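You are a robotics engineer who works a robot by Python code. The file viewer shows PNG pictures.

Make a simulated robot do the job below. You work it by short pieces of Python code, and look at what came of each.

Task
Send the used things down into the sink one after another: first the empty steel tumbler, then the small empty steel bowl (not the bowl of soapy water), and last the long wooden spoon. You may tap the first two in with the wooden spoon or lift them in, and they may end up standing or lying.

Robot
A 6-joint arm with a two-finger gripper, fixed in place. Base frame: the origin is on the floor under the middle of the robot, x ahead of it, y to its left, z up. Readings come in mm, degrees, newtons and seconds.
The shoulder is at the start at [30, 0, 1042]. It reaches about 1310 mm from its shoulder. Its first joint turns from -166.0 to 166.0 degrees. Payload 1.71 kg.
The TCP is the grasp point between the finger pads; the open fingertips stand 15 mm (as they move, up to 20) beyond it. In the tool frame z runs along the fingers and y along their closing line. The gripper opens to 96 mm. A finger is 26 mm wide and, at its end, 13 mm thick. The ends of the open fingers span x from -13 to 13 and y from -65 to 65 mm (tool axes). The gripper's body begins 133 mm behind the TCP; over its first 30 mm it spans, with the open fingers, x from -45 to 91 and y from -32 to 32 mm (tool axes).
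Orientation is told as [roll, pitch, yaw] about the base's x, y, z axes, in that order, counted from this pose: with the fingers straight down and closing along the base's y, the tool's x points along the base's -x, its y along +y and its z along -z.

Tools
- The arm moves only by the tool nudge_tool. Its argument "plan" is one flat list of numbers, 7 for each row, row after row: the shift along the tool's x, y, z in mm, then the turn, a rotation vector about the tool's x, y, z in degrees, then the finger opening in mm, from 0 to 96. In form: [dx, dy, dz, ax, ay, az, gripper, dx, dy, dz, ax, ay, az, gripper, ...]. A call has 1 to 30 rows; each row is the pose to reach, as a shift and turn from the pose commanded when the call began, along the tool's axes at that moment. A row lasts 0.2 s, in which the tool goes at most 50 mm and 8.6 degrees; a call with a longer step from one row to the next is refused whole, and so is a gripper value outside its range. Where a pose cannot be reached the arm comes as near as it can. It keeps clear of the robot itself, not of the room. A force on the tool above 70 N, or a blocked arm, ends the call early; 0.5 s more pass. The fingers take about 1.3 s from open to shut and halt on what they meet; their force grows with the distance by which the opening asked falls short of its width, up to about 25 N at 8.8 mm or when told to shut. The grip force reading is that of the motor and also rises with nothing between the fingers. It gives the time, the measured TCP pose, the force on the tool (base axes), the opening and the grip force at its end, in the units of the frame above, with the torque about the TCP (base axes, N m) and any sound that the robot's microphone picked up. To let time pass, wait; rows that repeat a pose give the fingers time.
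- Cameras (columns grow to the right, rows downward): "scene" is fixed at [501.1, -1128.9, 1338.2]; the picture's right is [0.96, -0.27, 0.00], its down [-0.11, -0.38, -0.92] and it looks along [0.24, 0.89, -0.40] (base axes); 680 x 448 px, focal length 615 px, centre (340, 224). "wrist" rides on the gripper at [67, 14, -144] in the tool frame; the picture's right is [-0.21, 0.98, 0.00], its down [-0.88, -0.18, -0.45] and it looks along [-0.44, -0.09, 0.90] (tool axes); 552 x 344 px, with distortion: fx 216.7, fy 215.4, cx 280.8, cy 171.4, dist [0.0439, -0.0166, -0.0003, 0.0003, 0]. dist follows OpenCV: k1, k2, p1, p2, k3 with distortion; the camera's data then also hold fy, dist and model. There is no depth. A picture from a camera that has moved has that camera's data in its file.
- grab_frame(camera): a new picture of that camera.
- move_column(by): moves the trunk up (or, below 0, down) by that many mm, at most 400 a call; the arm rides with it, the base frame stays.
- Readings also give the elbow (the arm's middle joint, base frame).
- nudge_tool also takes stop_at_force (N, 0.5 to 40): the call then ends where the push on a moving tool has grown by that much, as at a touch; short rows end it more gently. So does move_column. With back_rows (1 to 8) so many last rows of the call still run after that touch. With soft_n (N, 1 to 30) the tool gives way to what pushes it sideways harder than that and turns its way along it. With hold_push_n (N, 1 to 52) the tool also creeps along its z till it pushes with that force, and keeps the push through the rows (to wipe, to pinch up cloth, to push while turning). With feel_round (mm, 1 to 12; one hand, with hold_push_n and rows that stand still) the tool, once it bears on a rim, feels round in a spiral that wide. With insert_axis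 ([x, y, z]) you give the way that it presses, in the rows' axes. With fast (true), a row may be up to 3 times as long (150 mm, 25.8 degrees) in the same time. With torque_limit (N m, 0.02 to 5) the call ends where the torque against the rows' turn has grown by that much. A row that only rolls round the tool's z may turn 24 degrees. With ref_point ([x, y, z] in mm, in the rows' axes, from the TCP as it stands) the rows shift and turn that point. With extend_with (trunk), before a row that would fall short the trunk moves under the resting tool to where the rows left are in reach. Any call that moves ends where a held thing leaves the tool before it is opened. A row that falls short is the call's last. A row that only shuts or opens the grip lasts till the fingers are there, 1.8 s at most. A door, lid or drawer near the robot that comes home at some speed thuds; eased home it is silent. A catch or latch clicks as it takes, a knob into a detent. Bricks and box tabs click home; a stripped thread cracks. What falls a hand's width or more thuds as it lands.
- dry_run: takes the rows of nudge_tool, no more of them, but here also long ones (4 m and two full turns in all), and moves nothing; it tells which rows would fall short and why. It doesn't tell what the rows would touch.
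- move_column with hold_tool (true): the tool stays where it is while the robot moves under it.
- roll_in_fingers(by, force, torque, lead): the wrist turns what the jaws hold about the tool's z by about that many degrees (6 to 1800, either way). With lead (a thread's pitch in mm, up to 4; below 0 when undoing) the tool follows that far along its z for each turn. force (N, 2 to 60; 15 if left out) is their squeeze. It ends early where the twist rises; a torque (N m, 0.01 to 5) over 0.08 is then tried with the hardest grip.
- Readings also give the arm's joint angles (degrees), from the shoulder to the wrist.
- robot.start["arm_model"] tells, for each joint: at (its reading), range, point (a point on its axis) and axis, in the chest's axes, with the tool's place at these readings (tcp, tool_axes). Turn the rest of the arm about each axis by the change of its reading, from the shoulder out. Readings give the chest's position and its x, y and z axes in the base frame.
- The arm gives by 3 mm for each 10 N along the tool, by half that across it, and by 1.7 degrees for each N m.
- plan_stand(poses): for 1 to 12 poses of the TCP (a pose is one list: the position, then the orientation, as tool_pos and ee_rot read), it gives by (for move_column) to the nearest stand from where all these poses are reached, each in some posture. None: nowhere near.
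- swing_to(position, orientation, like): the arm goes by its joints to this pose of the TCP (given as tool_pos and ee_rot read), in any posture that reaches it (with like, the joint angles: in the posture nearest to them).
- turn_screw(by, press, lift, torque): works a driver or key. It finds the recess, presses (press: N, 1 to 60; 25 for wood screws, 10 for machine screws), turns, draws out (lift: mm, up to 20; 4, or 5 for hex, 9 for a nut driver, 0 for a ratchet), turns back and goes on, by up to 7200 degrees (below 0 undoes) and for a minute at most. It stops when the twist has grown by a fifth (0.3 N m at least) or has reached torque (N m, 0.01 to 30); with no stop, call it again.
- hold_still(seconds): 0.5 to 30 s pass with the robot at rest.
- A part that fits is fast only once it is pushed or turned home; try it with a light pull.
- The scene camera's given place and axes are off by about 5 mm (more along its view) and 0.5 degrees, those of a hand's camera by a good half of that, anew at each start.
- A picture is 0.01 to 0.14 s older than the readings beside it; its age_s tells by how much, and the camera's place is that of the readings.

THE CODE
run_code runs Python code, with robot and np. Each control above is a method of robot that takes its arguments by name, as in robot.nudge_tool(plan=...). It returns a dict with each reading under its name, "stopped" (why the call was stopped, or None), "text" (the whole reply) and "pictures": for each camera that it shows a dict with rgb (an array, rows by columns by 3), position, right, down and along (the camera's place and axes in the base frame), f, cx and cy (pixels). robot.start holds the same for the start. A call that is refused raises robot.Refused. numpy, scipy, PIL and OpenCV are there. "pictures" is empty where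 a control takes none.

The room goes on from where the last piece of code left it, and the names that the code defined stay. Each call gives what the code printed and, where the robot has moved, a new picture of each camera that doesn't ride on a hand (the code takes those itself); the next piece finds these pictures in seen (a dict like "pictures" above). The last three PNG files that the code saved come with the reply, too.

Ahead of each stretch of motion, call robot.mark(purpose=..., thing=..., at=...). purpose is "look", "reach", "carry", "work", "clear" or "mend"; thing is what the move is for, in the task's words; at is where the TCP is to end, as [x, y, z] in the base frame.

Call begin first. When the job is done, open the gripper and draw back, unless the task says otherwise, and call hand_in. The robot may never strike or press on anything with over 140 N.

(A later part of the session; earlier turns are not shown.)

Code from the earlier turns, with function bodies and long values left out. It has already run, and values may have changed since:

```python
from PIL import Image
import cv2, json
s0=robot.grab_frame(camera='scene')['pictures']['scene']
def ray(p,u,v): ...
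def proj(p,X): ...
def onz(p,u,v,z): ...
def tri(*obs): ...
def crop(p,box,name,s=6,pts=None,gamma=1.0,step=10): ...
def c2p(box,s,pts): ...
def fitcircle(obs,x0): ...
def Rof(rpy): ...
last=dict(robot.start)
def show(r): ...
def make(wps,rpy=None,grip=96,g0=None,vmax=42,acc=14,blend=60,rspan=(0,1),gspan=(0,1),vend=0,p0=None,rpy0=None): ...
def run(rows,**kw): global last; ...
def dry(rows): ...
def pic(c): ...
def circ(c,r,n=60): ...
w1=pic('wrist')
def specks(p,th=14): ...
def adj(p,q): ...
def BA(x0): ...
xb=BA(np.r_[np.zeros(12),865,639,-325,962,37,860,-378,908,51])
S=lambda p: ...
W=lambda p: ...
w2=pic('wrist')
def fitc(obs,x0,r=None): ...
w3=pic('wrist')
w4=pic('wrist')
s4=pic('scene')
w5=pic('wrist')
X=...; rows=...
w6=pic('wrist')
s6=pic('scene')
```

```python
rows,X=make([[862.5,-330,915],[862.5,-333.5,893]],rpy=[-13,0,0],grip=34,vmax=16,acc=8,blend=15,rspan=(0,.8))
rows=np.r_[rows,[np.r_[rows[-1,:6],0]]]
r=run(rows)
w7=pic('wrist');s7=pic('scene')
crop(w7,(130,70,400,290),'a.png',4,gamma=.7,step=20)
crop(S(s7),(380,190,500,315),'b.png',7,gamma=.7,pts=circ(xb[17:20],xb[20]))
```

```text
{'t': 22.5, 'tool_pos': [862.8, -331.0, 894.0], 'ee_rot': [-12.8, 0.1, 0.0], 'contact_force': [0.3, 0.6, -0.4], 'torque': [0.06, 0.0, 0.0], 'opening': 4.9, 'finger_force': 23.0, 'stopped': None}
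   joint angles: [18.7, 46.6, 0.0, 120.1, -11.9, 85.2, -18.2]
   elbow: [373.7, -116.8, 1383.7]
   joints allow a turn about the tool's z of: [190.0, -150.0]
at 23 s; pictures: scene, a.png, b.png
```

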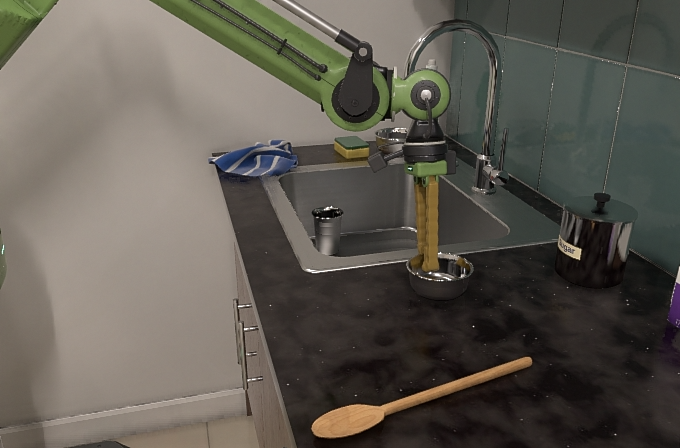

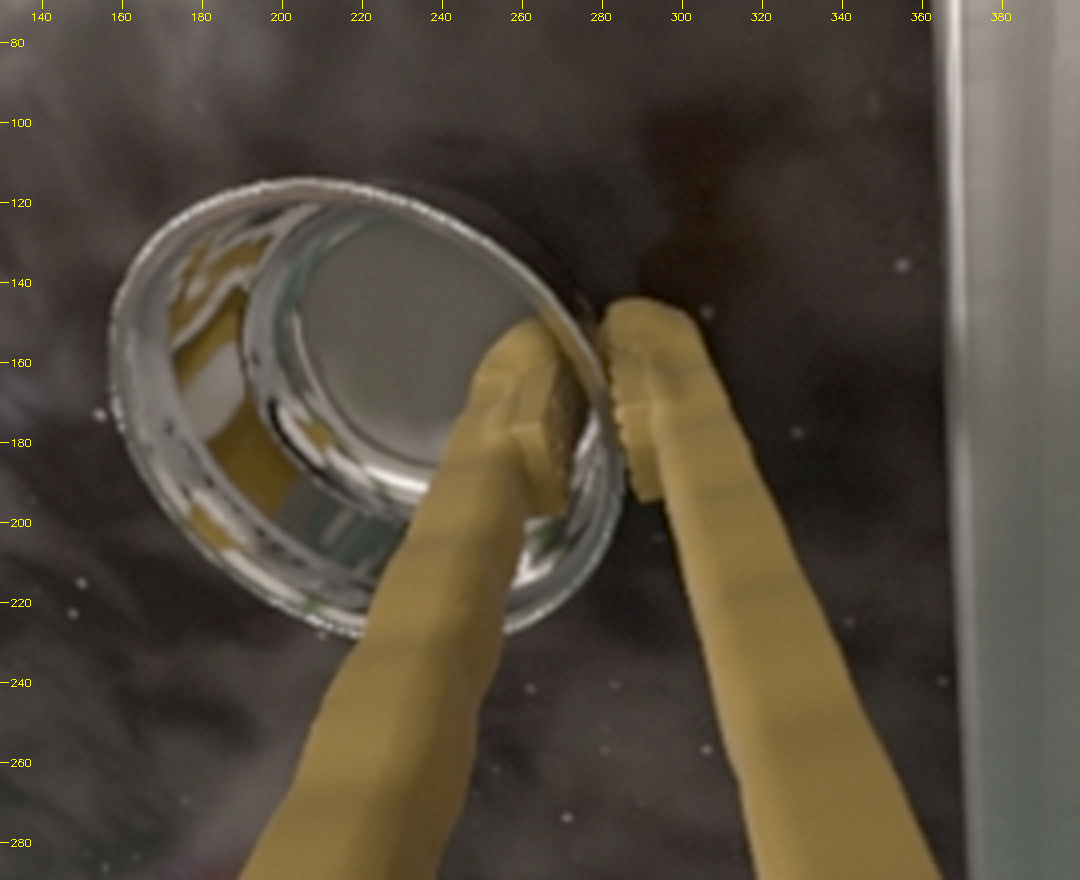

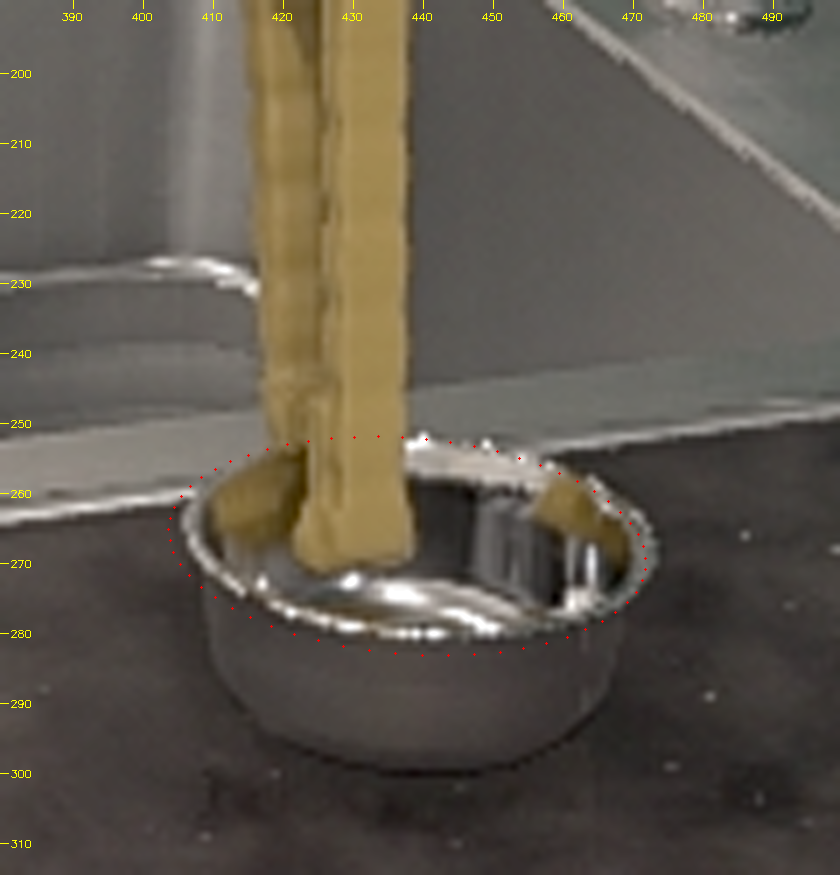

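```python
robot.mark(purpose='carry',thing='small empty steel bowl',at=[835,28,725])
rows,X=make([[860,-324,945],[835,-90,945],[835,28,850],[835,28,745]],grip=0,vmax=36,acc=8,blend=[35,60,55])
print(X)
r=run(rows)
w8=pic('wrist');s8=pic('scene')
crop(w8,(0,0,552,344),'a.png',3,gamma=.8,step=20)
crop(s8,(260,150,420,280),'b.png',6,gamma=.7)
```

```text
[[ 862.5 -330.4  898.7]
 [ 861.9 -328.6  911.2]
 [ 860.4 -321.8  930.3]
 [ 857.3 -298.2  944.3]
 [ 853.5 -262.9  945. ]
 [ 849.7 -227.6  945. ]
 [ 845.9 -192.2  945. ]
 [ 842.1 -156.9  945. ]
 [ 838.7 -121.6  942.8]
 [ 836.3  -87.5  933.4]
 [ 835.1  -56.2  916.8]
 [ 835.   -28.   895.1]
 [ 835.    -1.2  871.8]
 [ 835.    18.4  842.4]
 [ 835.    27.3  808.2]
 [ 835.    28.   780.5]
 [ 835.    28.   760.8]
 [ 835.    28.   748.9]
 [ 835.    28.   745. ]]
{'t': 24.4, 'tool_pos': [847.4, -178.6, 946.9], 'ee_rot': [-13.1, 0.1, 0.2], 'contact_force': [-0.6, 0.1, 0.3], 'torque': [-0.02, 0.03, 0.02], 'opening': 0.0, 'finger_force': 23.9, 'stopped': 'stopped in row 8: the held thing left the tool; the commanded pose is now the measured one'}
   joint angles: [8.6, 38.1, 0.0, 119.9, -12.9, 87.2, -8.3]
   elbow: [335.8, -45.8, 1436.5]
   joints allow a turn about the tool's z of: [180.0, -160.0]
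   stopped in row 8: the held thing left the tool; the commanded pose is now the measured one
at 24 s; pictures: scene, a.png, b.png
```

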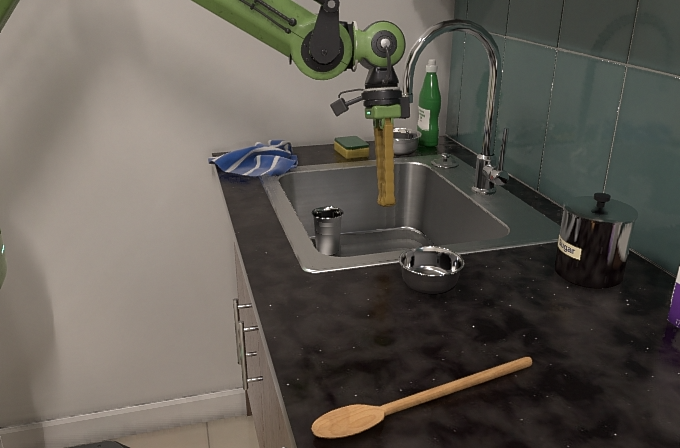

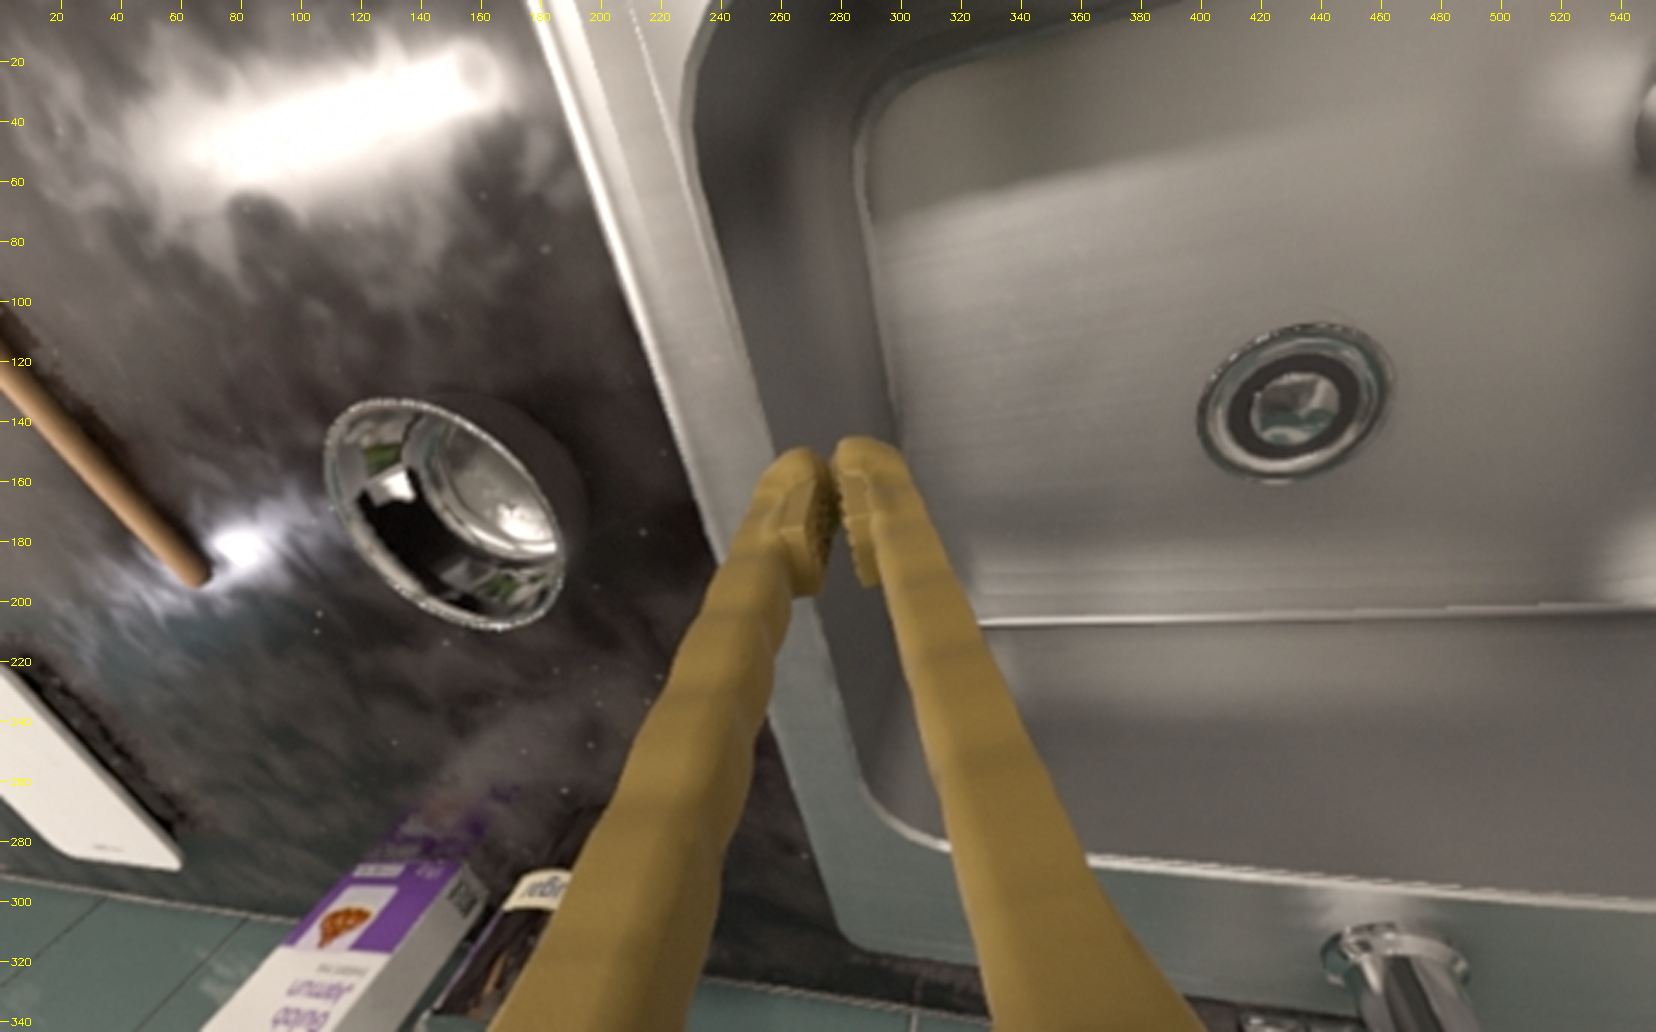

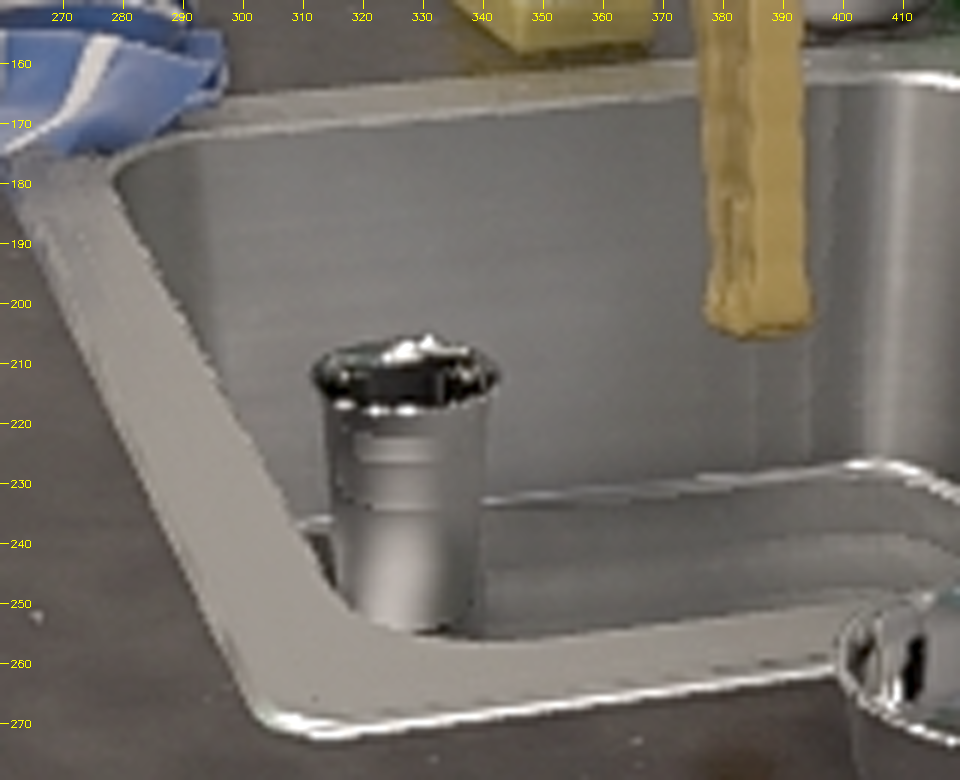

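```python
w9=pic('wrist');s9=pic('scene')
bw9=c2p((0,0),3,[(324,460),(345,412),(395,398),(460,417),(525,470),(560,530),(563,585),(540,620),(495,631),(435,613),(375,570),(338,515)])
q=fitc([(W(w8),bw9)],[860,-350,905],50.5);print(q)
crop(W(w9),(90,110,230,230),'a.png',7,gamma=.7,pts=circ(q[0],50.5))
crop(S(s9),(380,220,500,315),'b.png',8,gamma=.7,pts=circ(q[0],50.5))
a=np.concatenate([p['rgb'][130:230,235:325] for p in(w7,w9)],1)
Image.fromarray((255*(a/255.)**.7).astype(np.uint8)).resize((180*8,100*8),Image.BICUBIC).save('c.png')
print(r['text'])
```

```text
(array([ 861. , -352.5,  904.8]), np.float64(0.43038156751277745))
t: 24.4
tool_pos: [847.4, -178.6, 946.9]
ee_rot: [-13.1, 0.1, 0.2]
contact_force: [-0.6, 0.1, 0.3]
torque: [-0.02, 0.03, 0.02]
opening: 0.0
finger_force: 23.9
joint angles: [8.6, 38.1, 0.0, 119.9, -12.9, 87.2, -8.3]
elbow: [335.8, -45.8, 1436.5]
joints allow a turn about the tool's z of: [180.0, -160.0]
trunk travel left (down, up): [-209.0, 181.0]
chest position: [16.1, 0.0, 1042.0]
chest axes: [[0.9999, 0.0, -0.0159], [0.0, 1.0, 0.0], [0.0159, 0.0, 0.9999]]
stopped in row 8: the held thing left the tool; the commanded pose is now the measured one
at 24 s; pictures: a.png, b.png, c.png
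```

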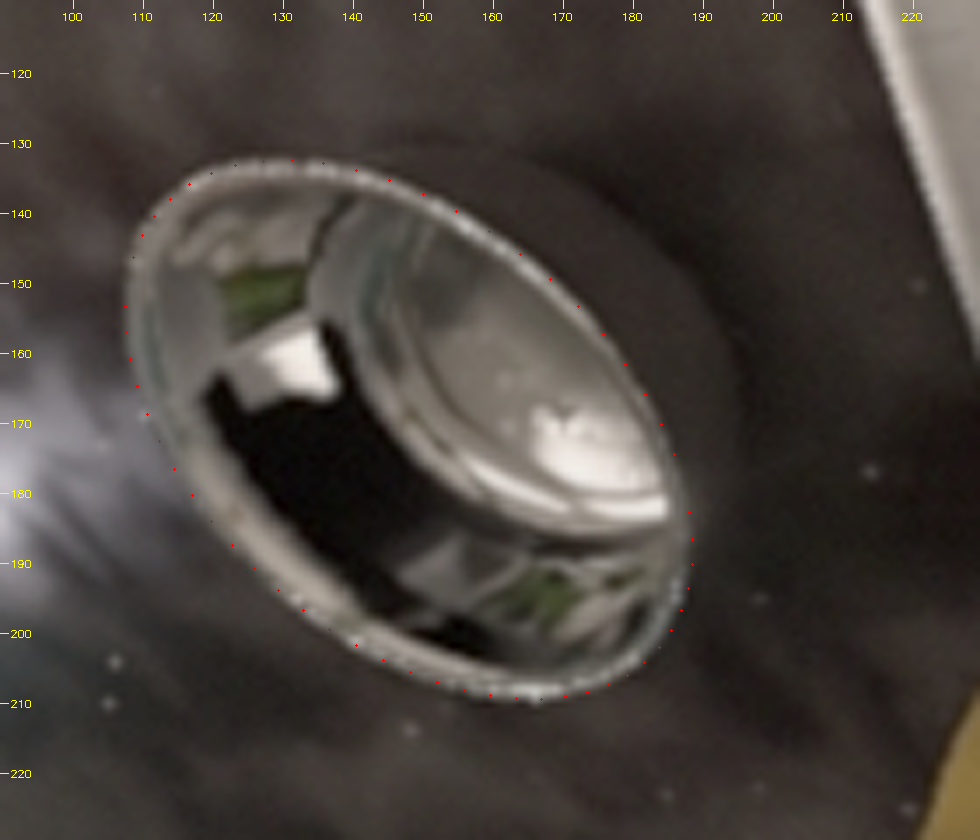

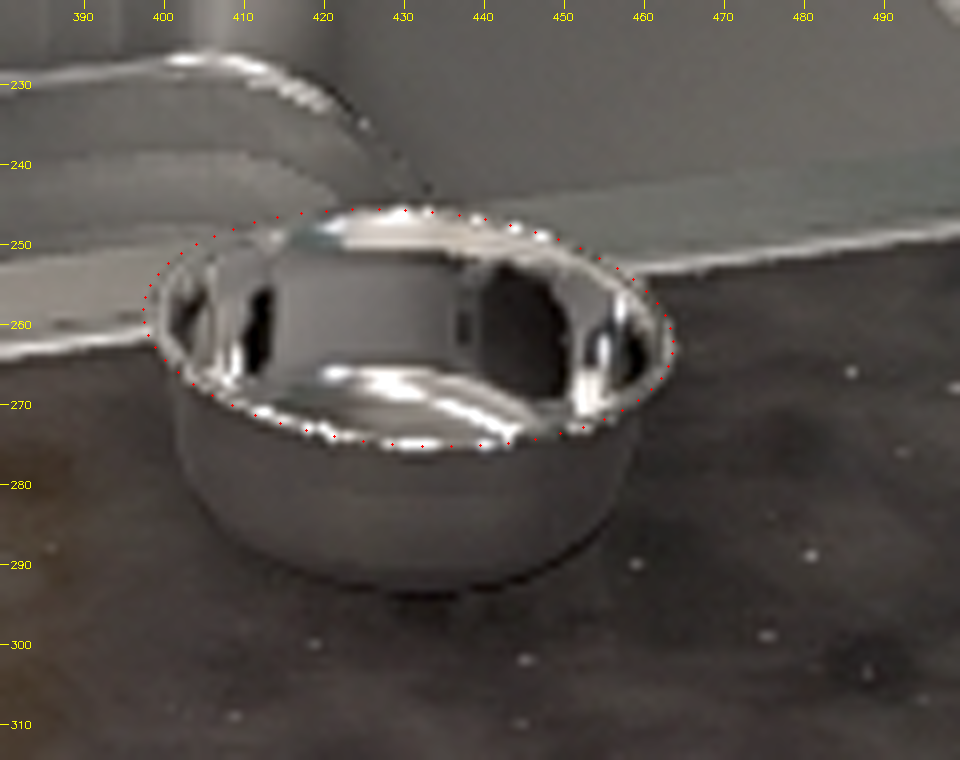

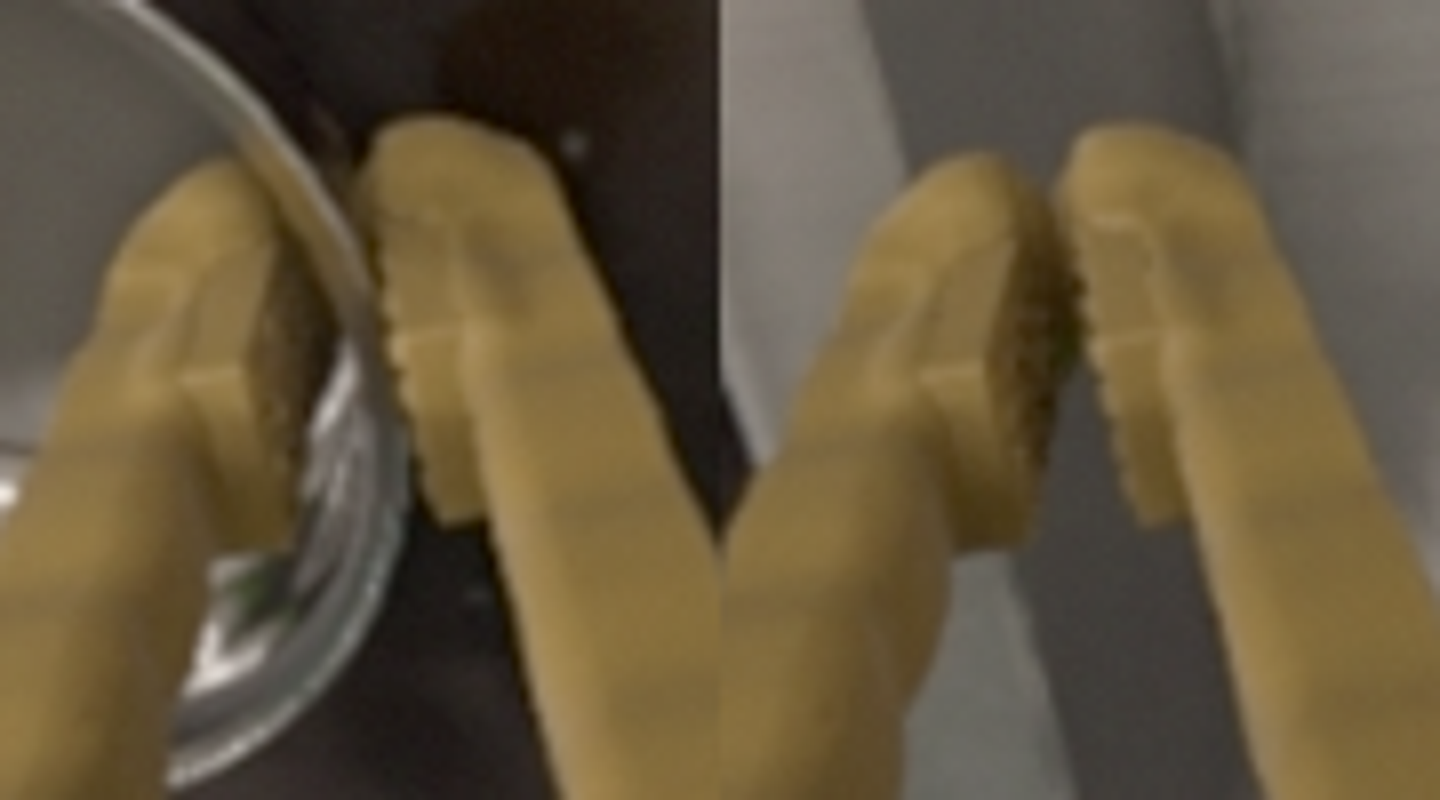

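```python
robot.mark(purpose='mend',thing='small empty steel bowl',at=[861,-308,894])
rows,X=make([[861,-300,950],[861,-308.5,894]],rpy=[-9,0,0],grip=34,vmax=32,acc=10,blend=22,rspan=(0,.8))
print(X)
rows=np.r_[rows,[np.r_[rows[-1,:6],0]],[np.r_[rows[-1,:6],0]]]
r=run(rows)
w10=pic('wrist');s10=pic('scene')
crop(w10,(130,70,400,290),'a.png',4,gamma=.7,step=20)
crop(S(s10),(380,190,500,315),'b.png',7,gamma=.7,pts=circ(q[0],50.5))
```

```text
[[ 848.  -184.   947. ]
 [ 849.6 -198.5  947.4]
 [ 852.3 -221.9  948. ]
 [ 855.5 -250.8  948.7]
 [ 858.7 -279.7  949.4]
 [ 860.9 -301.9  934.3]
 [ 861.  -305.8  912. ]
 [ 861.  -307.8  898.5]
 [ 861.  -308.5  894. ]]
{'t': 27.5, 'tool_pos': [860.3, -307.8, 892.6], 'ee_rot': [-9.1, 0.2, 0.0], 'contact_force': [-0.5, 0.1, -0.4], 'torque': [0.0, -0.02, 0.03], 'opening': 4.8, 'finger_force': 23.1, 'stopped': None}
   mean force: [0.29, 0.22, -0.02]
   joint angles: [18.3, 45.9, 0.0, 120.6, -8.5, 86.4, -18.0]
   elbow: [365.2, -111.4, 1390.0]
   joints allow a turn about the tool's z of: [190.0, -150.0]
at 28 s; pictures: scene, a.png, b.png
```

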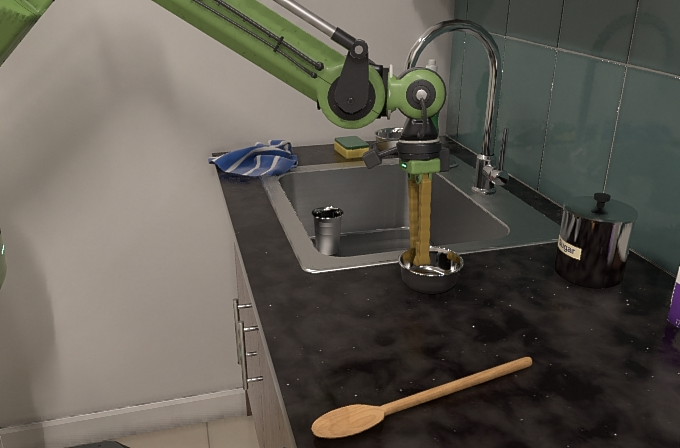

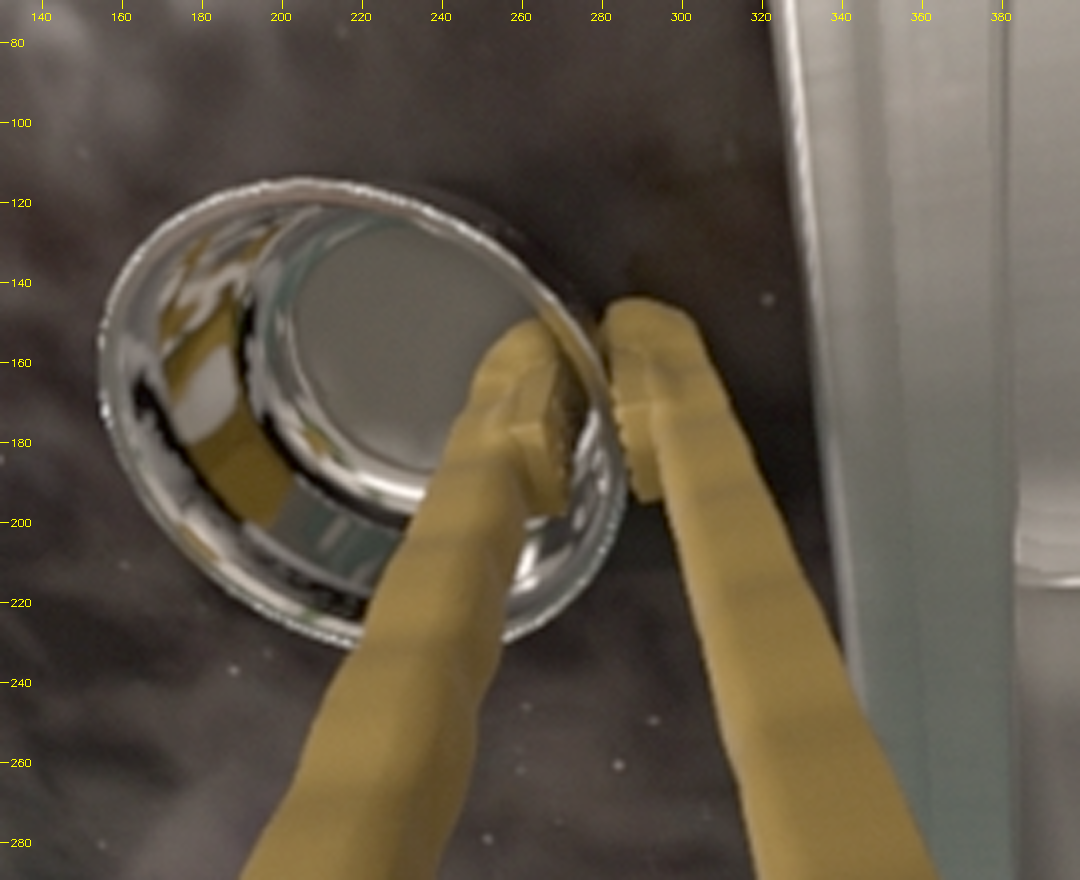

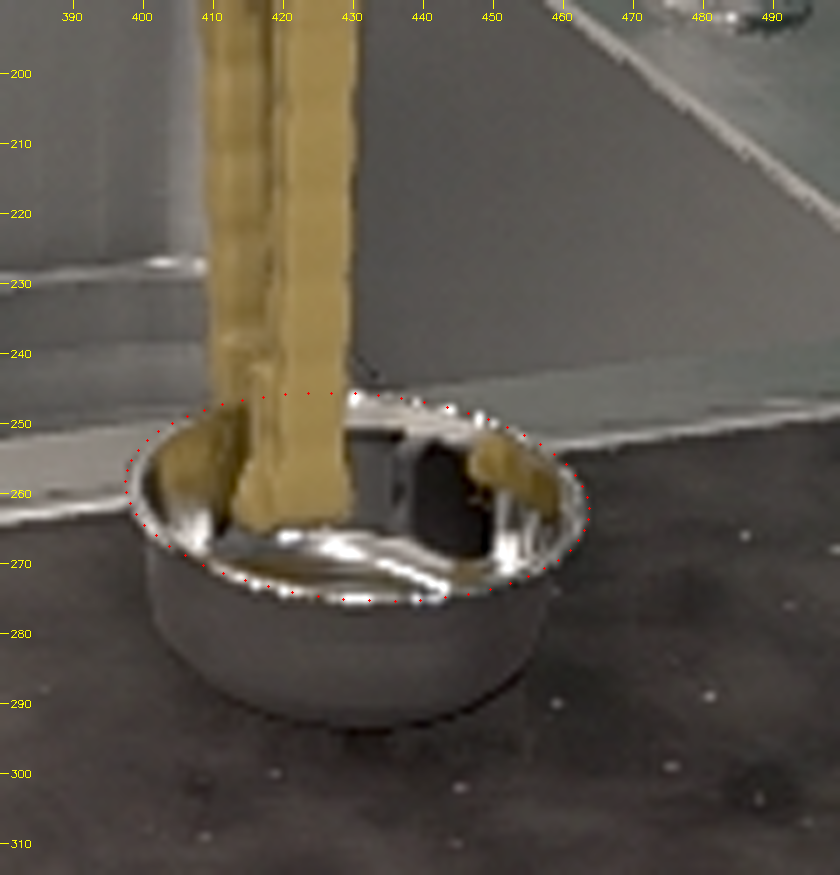

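```python
robot.mark(purpose='carry',thing='small empty steel bowl',at=[835,28,724])
rows,X=make([[860.3,-307.8,914]],grip=0,vmax=6,acc=3)
r=run(rows)
w11=pic('wrist');s11=pic('scene')
crop(w11,(130,70,400,290),'a.png',4,gamma=.7,step=20)
crop(S(s11),(380,190,500,315),'b.png',7,gamma=.7,pts=circ(q[0]+[0,0,last['tool_pos'][2]-892.6],50.5))
```

```text
{'t': 29.2, 'tool_pos': [858.8, -307.9, 913.9], 'ee_rot': [-9.1, 0.2, 0.0], 'contact_force': [0.1, 0.2, -0.1], 'torque': [0.02, 0.01, 0.04], 'opening': 4.8, 'finger_force': 22.9, 'stopped': None}
   joint angles: [18.3, 44.6, 0.0, 118.7, -8.4, 86.4, -18.0]
   elbow: [362.6, -109.9, 1395.5]
   joints allow a turn about the tool's z of: [190.0, -150.0]
at 29 s; pictures: scene, a.png, b.png
```

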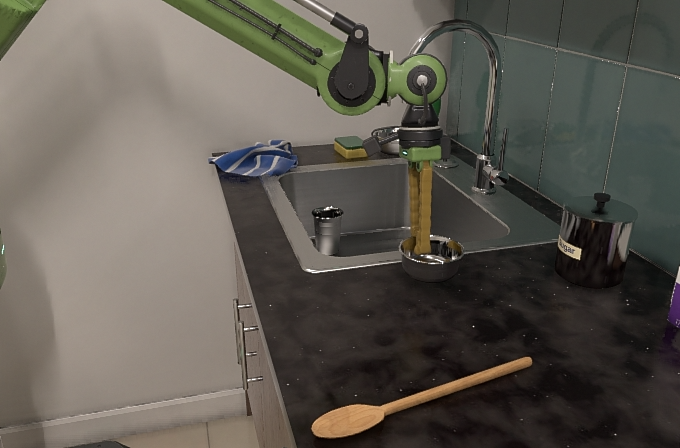

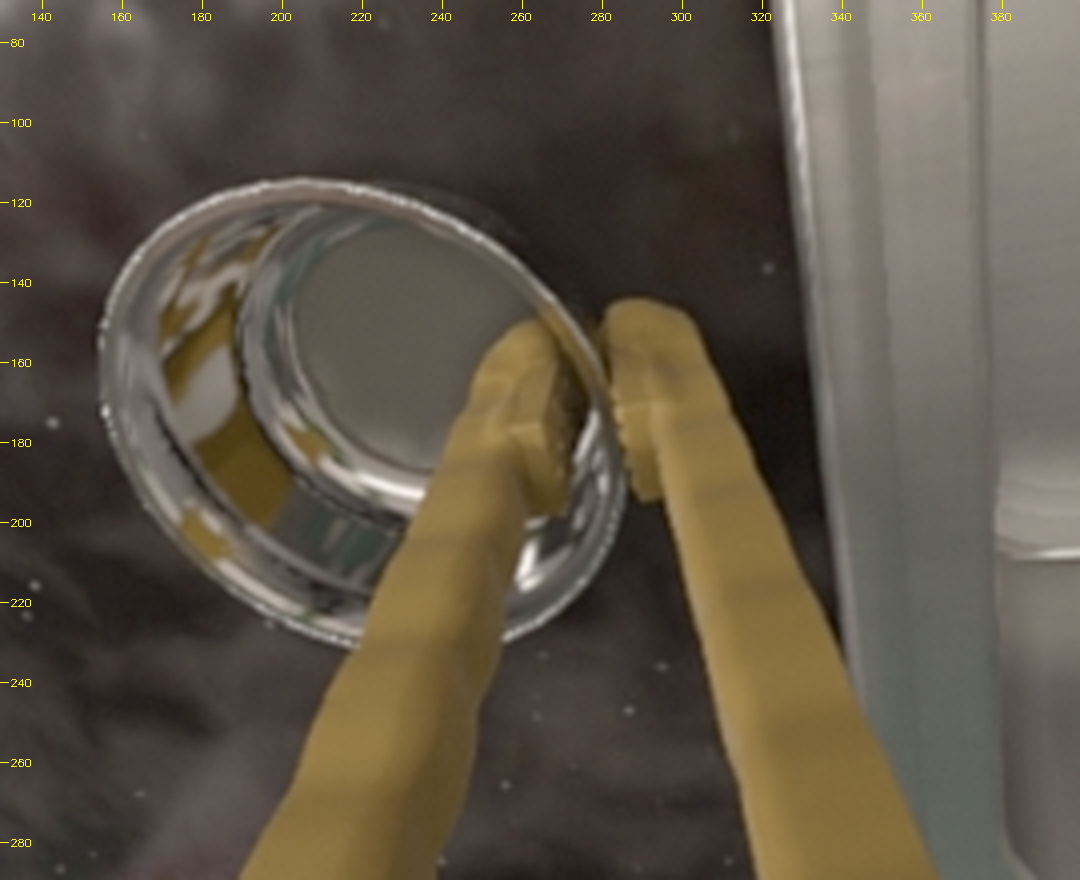

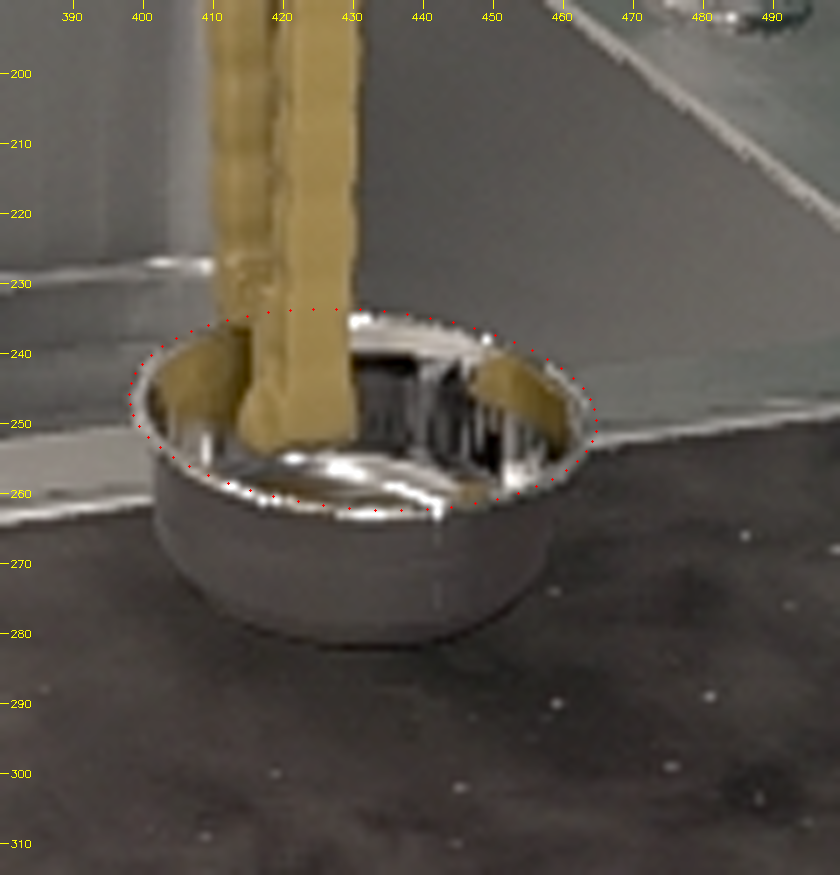

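```python
rows,X=make([[836,-90,920],[835,28,830],[835,28,738]],grip=0,vmax=28,acc=6,blend=[50,55])
print(len(rows),X[5:14])
r=run(rows)
w12=pic('wrist');s12=pic('scene')
crop(w12,(0,0,552,344),'a.png',3,gamma=.8,step=20)
crop(s12,(260,150,420,280),'b.png',6,gamma=.7)
```

```text
21 [[ 848.1 -205.4  916.8]
 [ 845.2 -178.4  917.5]
 [ 842.4 -151.3  918.3]
 [ 839.7 -124.2  918.3]
 [ 837.5  -97.6  913.6]
 [ 836.2  -72.3  903.7]
 [ 835.7  -49.4  889. ]
 [ 835.5  -27.8  872.5]
 [ 835.3   -6.5  855.6]]
{'t': 33.6, 'tool_pos': [835.5, 27.7, 738.9], 'ee_rot': [-9.1, 0.2, 0.0], 'contact_force': [0.0, -0.1, -0.7], 'torque': [0.02, -0.01, 0.03], 'opening': 4.8, 'finger_force': 22.7, 'stopped': None}
   joint angles: [-4.9, 51.9, 0.0, 139.2, -9.1, 90.0, 4.9]
   elbow: [423.1, 34.1, 1350.3]
   joints allow a turn about the tool's z of: [160.0, -170.0]
at 34 s; pictures: scene, a.png, b.png
```

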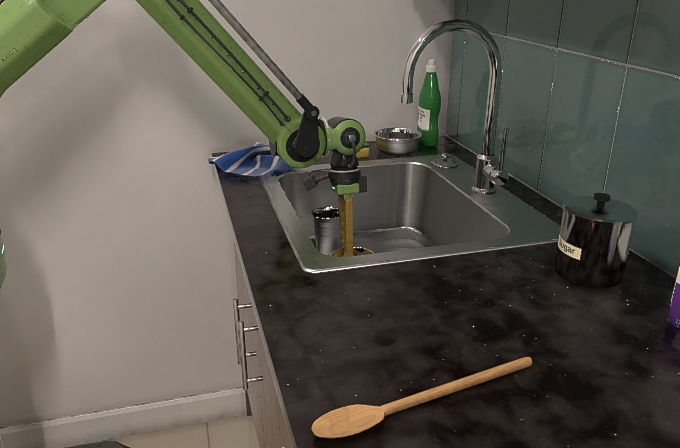

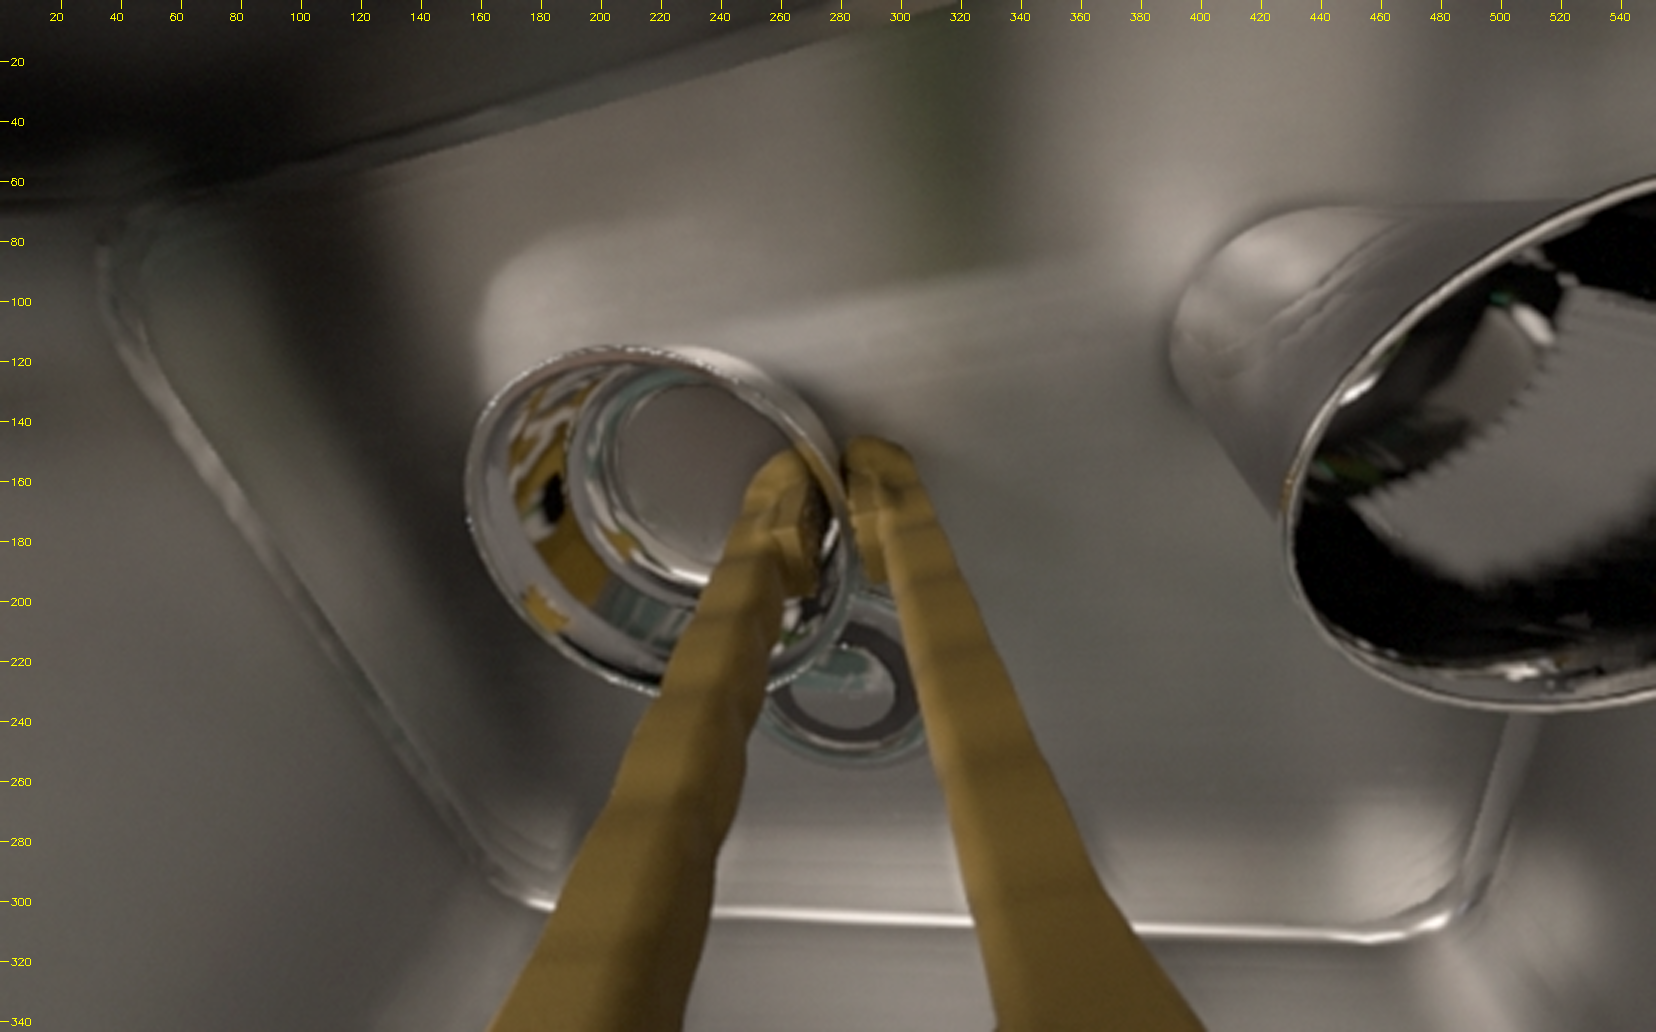

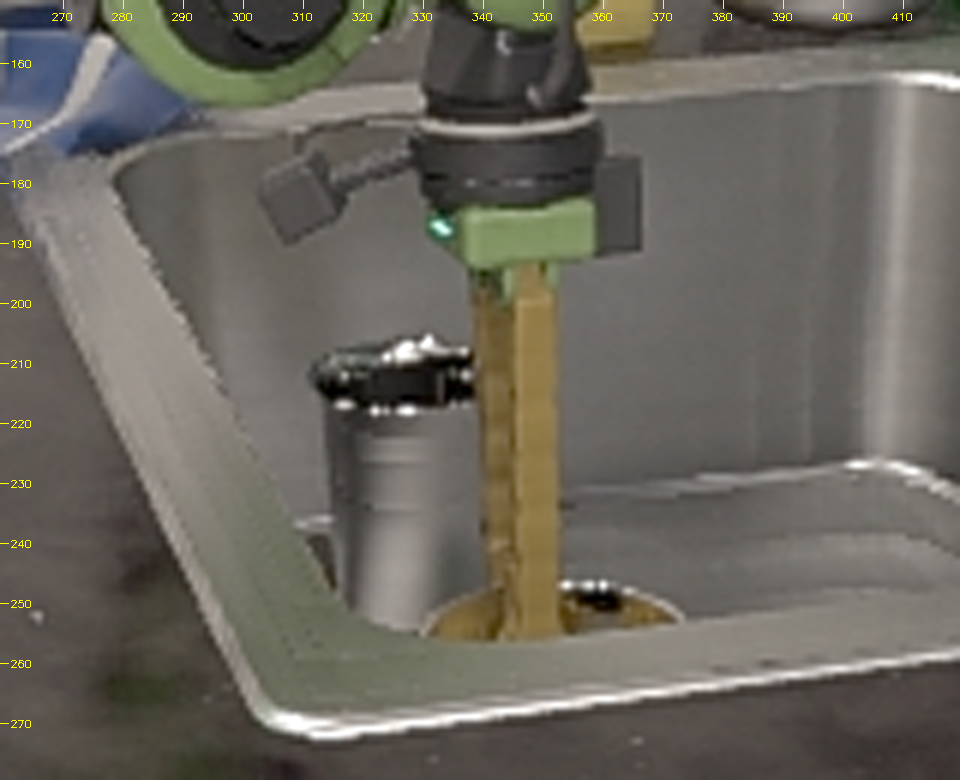

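```python
Ra=Rof(last['ee_rot'])
rows=np.array([np.r_[np.array([0,0,-d])@Ra,0,0,0,0] for d in np.r_[4,8,np.arange(11,24,2.5)]])
r=run(rows,stop_at_force=2.5)
w13=pic('wrist')
crop(w13,(130,70,400,290),'a.png',4,gamma=.7,step=20)
# spoon handle centre line from several views
def wood(p):
    h=cv2.cvtColor(p['rgb'],cv2.COLOR_RGB2HSV).astype(int)
    return (h[...,0]>=9)&(h[...,0]<=18)&(h[...,1]>70)&(h[...,2]>75)
for n,p in(('s0',S(s0)),('w1',W(w1)),('w2',W(w2)),('w6',W(w6))):
    m=wood(p);P=np.array([onz(p,u,v,870) for v,u in zip(*np.nonzero(m))])
    P=P[(P[:,0]>590)&(P[:,0]<920)&(np.abs(P[:,1]-(-621+(P[:,0]-693)*.19))<40)]
    print(n,[(x,round((P[abs(P[:,0]-x)<3,1].max()+P[abs(P[:,0]-x)<3,1].min())/2,1),round(np.ptp(P[abs(P[:,0]-x)<3,1]),1)) for x in(650,710,740,770,800,850,890) if (abs(P[:,0]-x)<3).sum()>3],P[:,0].min(),P[:,0].max())
```

```text
{'t': 35.5, 'tool_pos': [836.1, 27.5, 722.8], 'ee_rot': [-9.1, 0.2, 0.0], 'contact_force': [-0.3, -0.1, 0.5], 'torque': [0.02, -0.01, 0.02], 'opening': 4.8, 'finger_force': 22.7, 'stopped': "stopped in row 7: the force on the tool changed by as much as was asked; the commanded pose now lies on the row's line, as far along as the tool got"}
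   joint angles: [-4.8, 53.4, 0.0, 140.3, -9.2, 90.0, 4.9]
   elbow: [431.1, 34.7, 1340.9]
   joints allow a turn about the tool's z of: [160.0, -170.0]
   stopped in row 7: the force on the tool changed by as much as was asked; the commanded pose now lies on the row's line, as far along as the tool got
s0 [(650, np.float64(-623.3), np.float64(45.1)), (710, np.float64(-615.1), np.float64(16.8)), (740, np.float64(-609.7), np.float64(16.8)), (770, np.float64(-604.1), np.float64(17.6)), (800, np.float64(-598.8), np.float64(18.0)), (850, np.float64(-589.5), np.float64(17.9)), (890, np.float64(-581.9), np.float64(18.2))] 608.9115423581613 904.4384834558527
w1 [(650, np.float64(-632.8), np.float64(57.1)), (710, np.float64(-620.3), np.float64(15.1)), (740, np.float64(-613.5), np.float64(15.6)), (770, np.float64(-607.4), np.float64(14.6)), (800, np.float64(-600.9), np.float64(16.8)), (850, np.float64(-579.8), np.float64(39.4)), (890, np.float64(-582.3), np.float64(33.0))] 590.1710097210072 919.9666247646074
w2 [(650, np.float64(-632.4), np.float64(52.1)), (710, np.float64(-621.5), np.float64(15.8)), (740, np.float64(-616.1), np.float64(16.3)), (770, np.float64(-609.8), np.float64(18.2)), (800, np.float64(-603.3), np.float64(17.3)), (850, np.float64(-593.3), np.float64(18.8)), (890, np.float64(-570.3), np.float64(46.8))] 613.9924182985317 919.9832903114229
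w6 [(800, np.float64(-602.2), np.float64(16.5)), (850, np.float64(-592.9), np.float64(17.7)), (890, np.float64(-584.7), np.float64(17.3))] 779.5352685565081 903.7706907187988
at 35 s; pictures: scene, a.png
```

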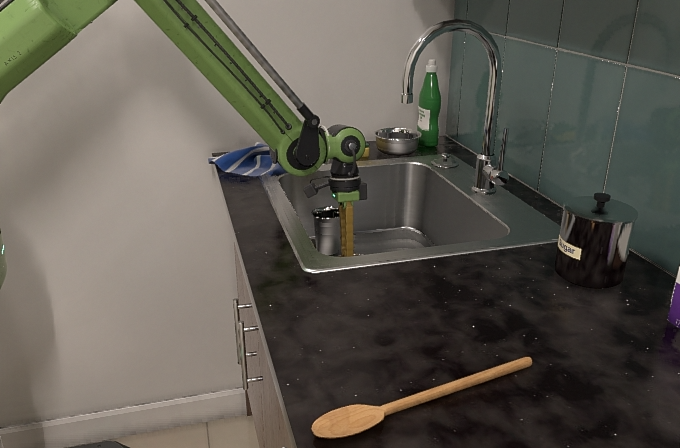

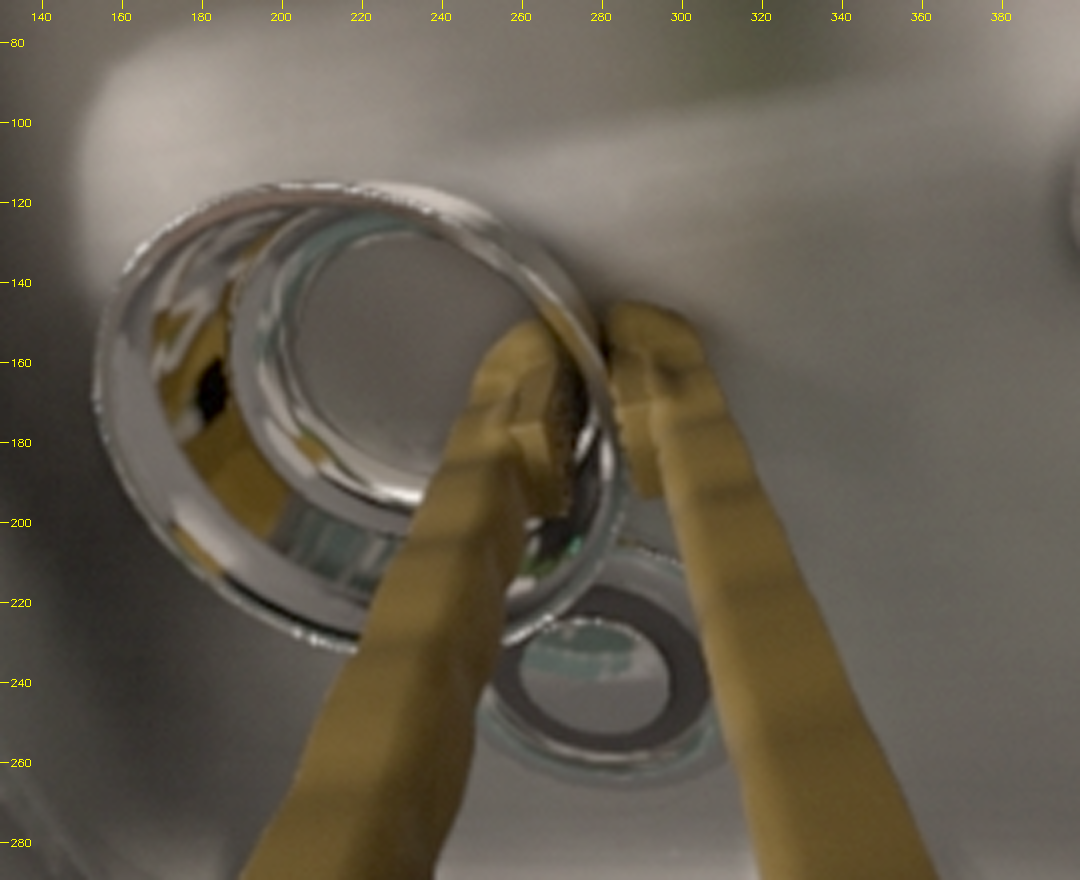

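```python
robot.mark(purpose='clear',thing='small empty steel bowl',at=[836,32,790])
rows,X=make([[836,32,790]],grip=40,vmax=30,acc=12,vend=15)
r=run(np.r_[[[0,0,0,0,0,0,40]],rows])
robot.mark(purpose='reach',thing='long wooden spoon',at=[740,-614,884])
rows,X=make([[832,0,950],[742,-602,960],[740,-614,918]],rpy=[0,0,11],grip=40,rspan=(.1,.9),vmax=44,acc=14,blend=[110,35])
r=run(rows)
w14=pic('wrist');s14=pic('scene');p14=dict(last)
line=np.array([[693+t,-622.5+t*.194,870] for t in range(0,210,10)])
crop(W(w14),(0,0,552,344),'a.png',3,pts=line,gamma=.7,step=20)
crop(S(s14),(340,330,480,448),'b.png',7,gamma=.7,pts=[last['tool_pos']])
```

```text
{'t': 37.6, 'tool_pos': [838.2, 30.3, 791.5], 'ee_rot': [-9.1, 0.3, 0.0], 'contact_force': [0.6, -0.1, 0.1], 'torque': [0.01, -0.01, -0.01], 'opening': 40.2, 'finger_force': 0.1, 'stopped': None}
   joint angles: [-5.2, 47.7, 0.0, 134.9, -9.1, 90.1, 5.2]
   elbow: [401.2, 33.9, 1378.6]
   joints allow a turn about the tool's z of: [160.0, -170.0]
{'t': 42.1, 'tool_pos': [738.0, -611.0, 915.7], 'ee_rot': [-0.1, -0.5, 10.7], 'contact_force': [0.2, -0.1, 0.6], 'torque': [0.0, -0.01, 0.01], 'opening': 40.2, 'finger_force': 0.1, 'stopped': None}
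   joint angles: [41.6, 51.8, 0.0, 111.8, 0.9, 88.9, -52.5]
   elbow: [322.2, -259.5, 1352.7]
   joints allow a turn about the tool's z of: [220.0, -120.0]
at 42 s; pictures: scene, a.png, b.png
```

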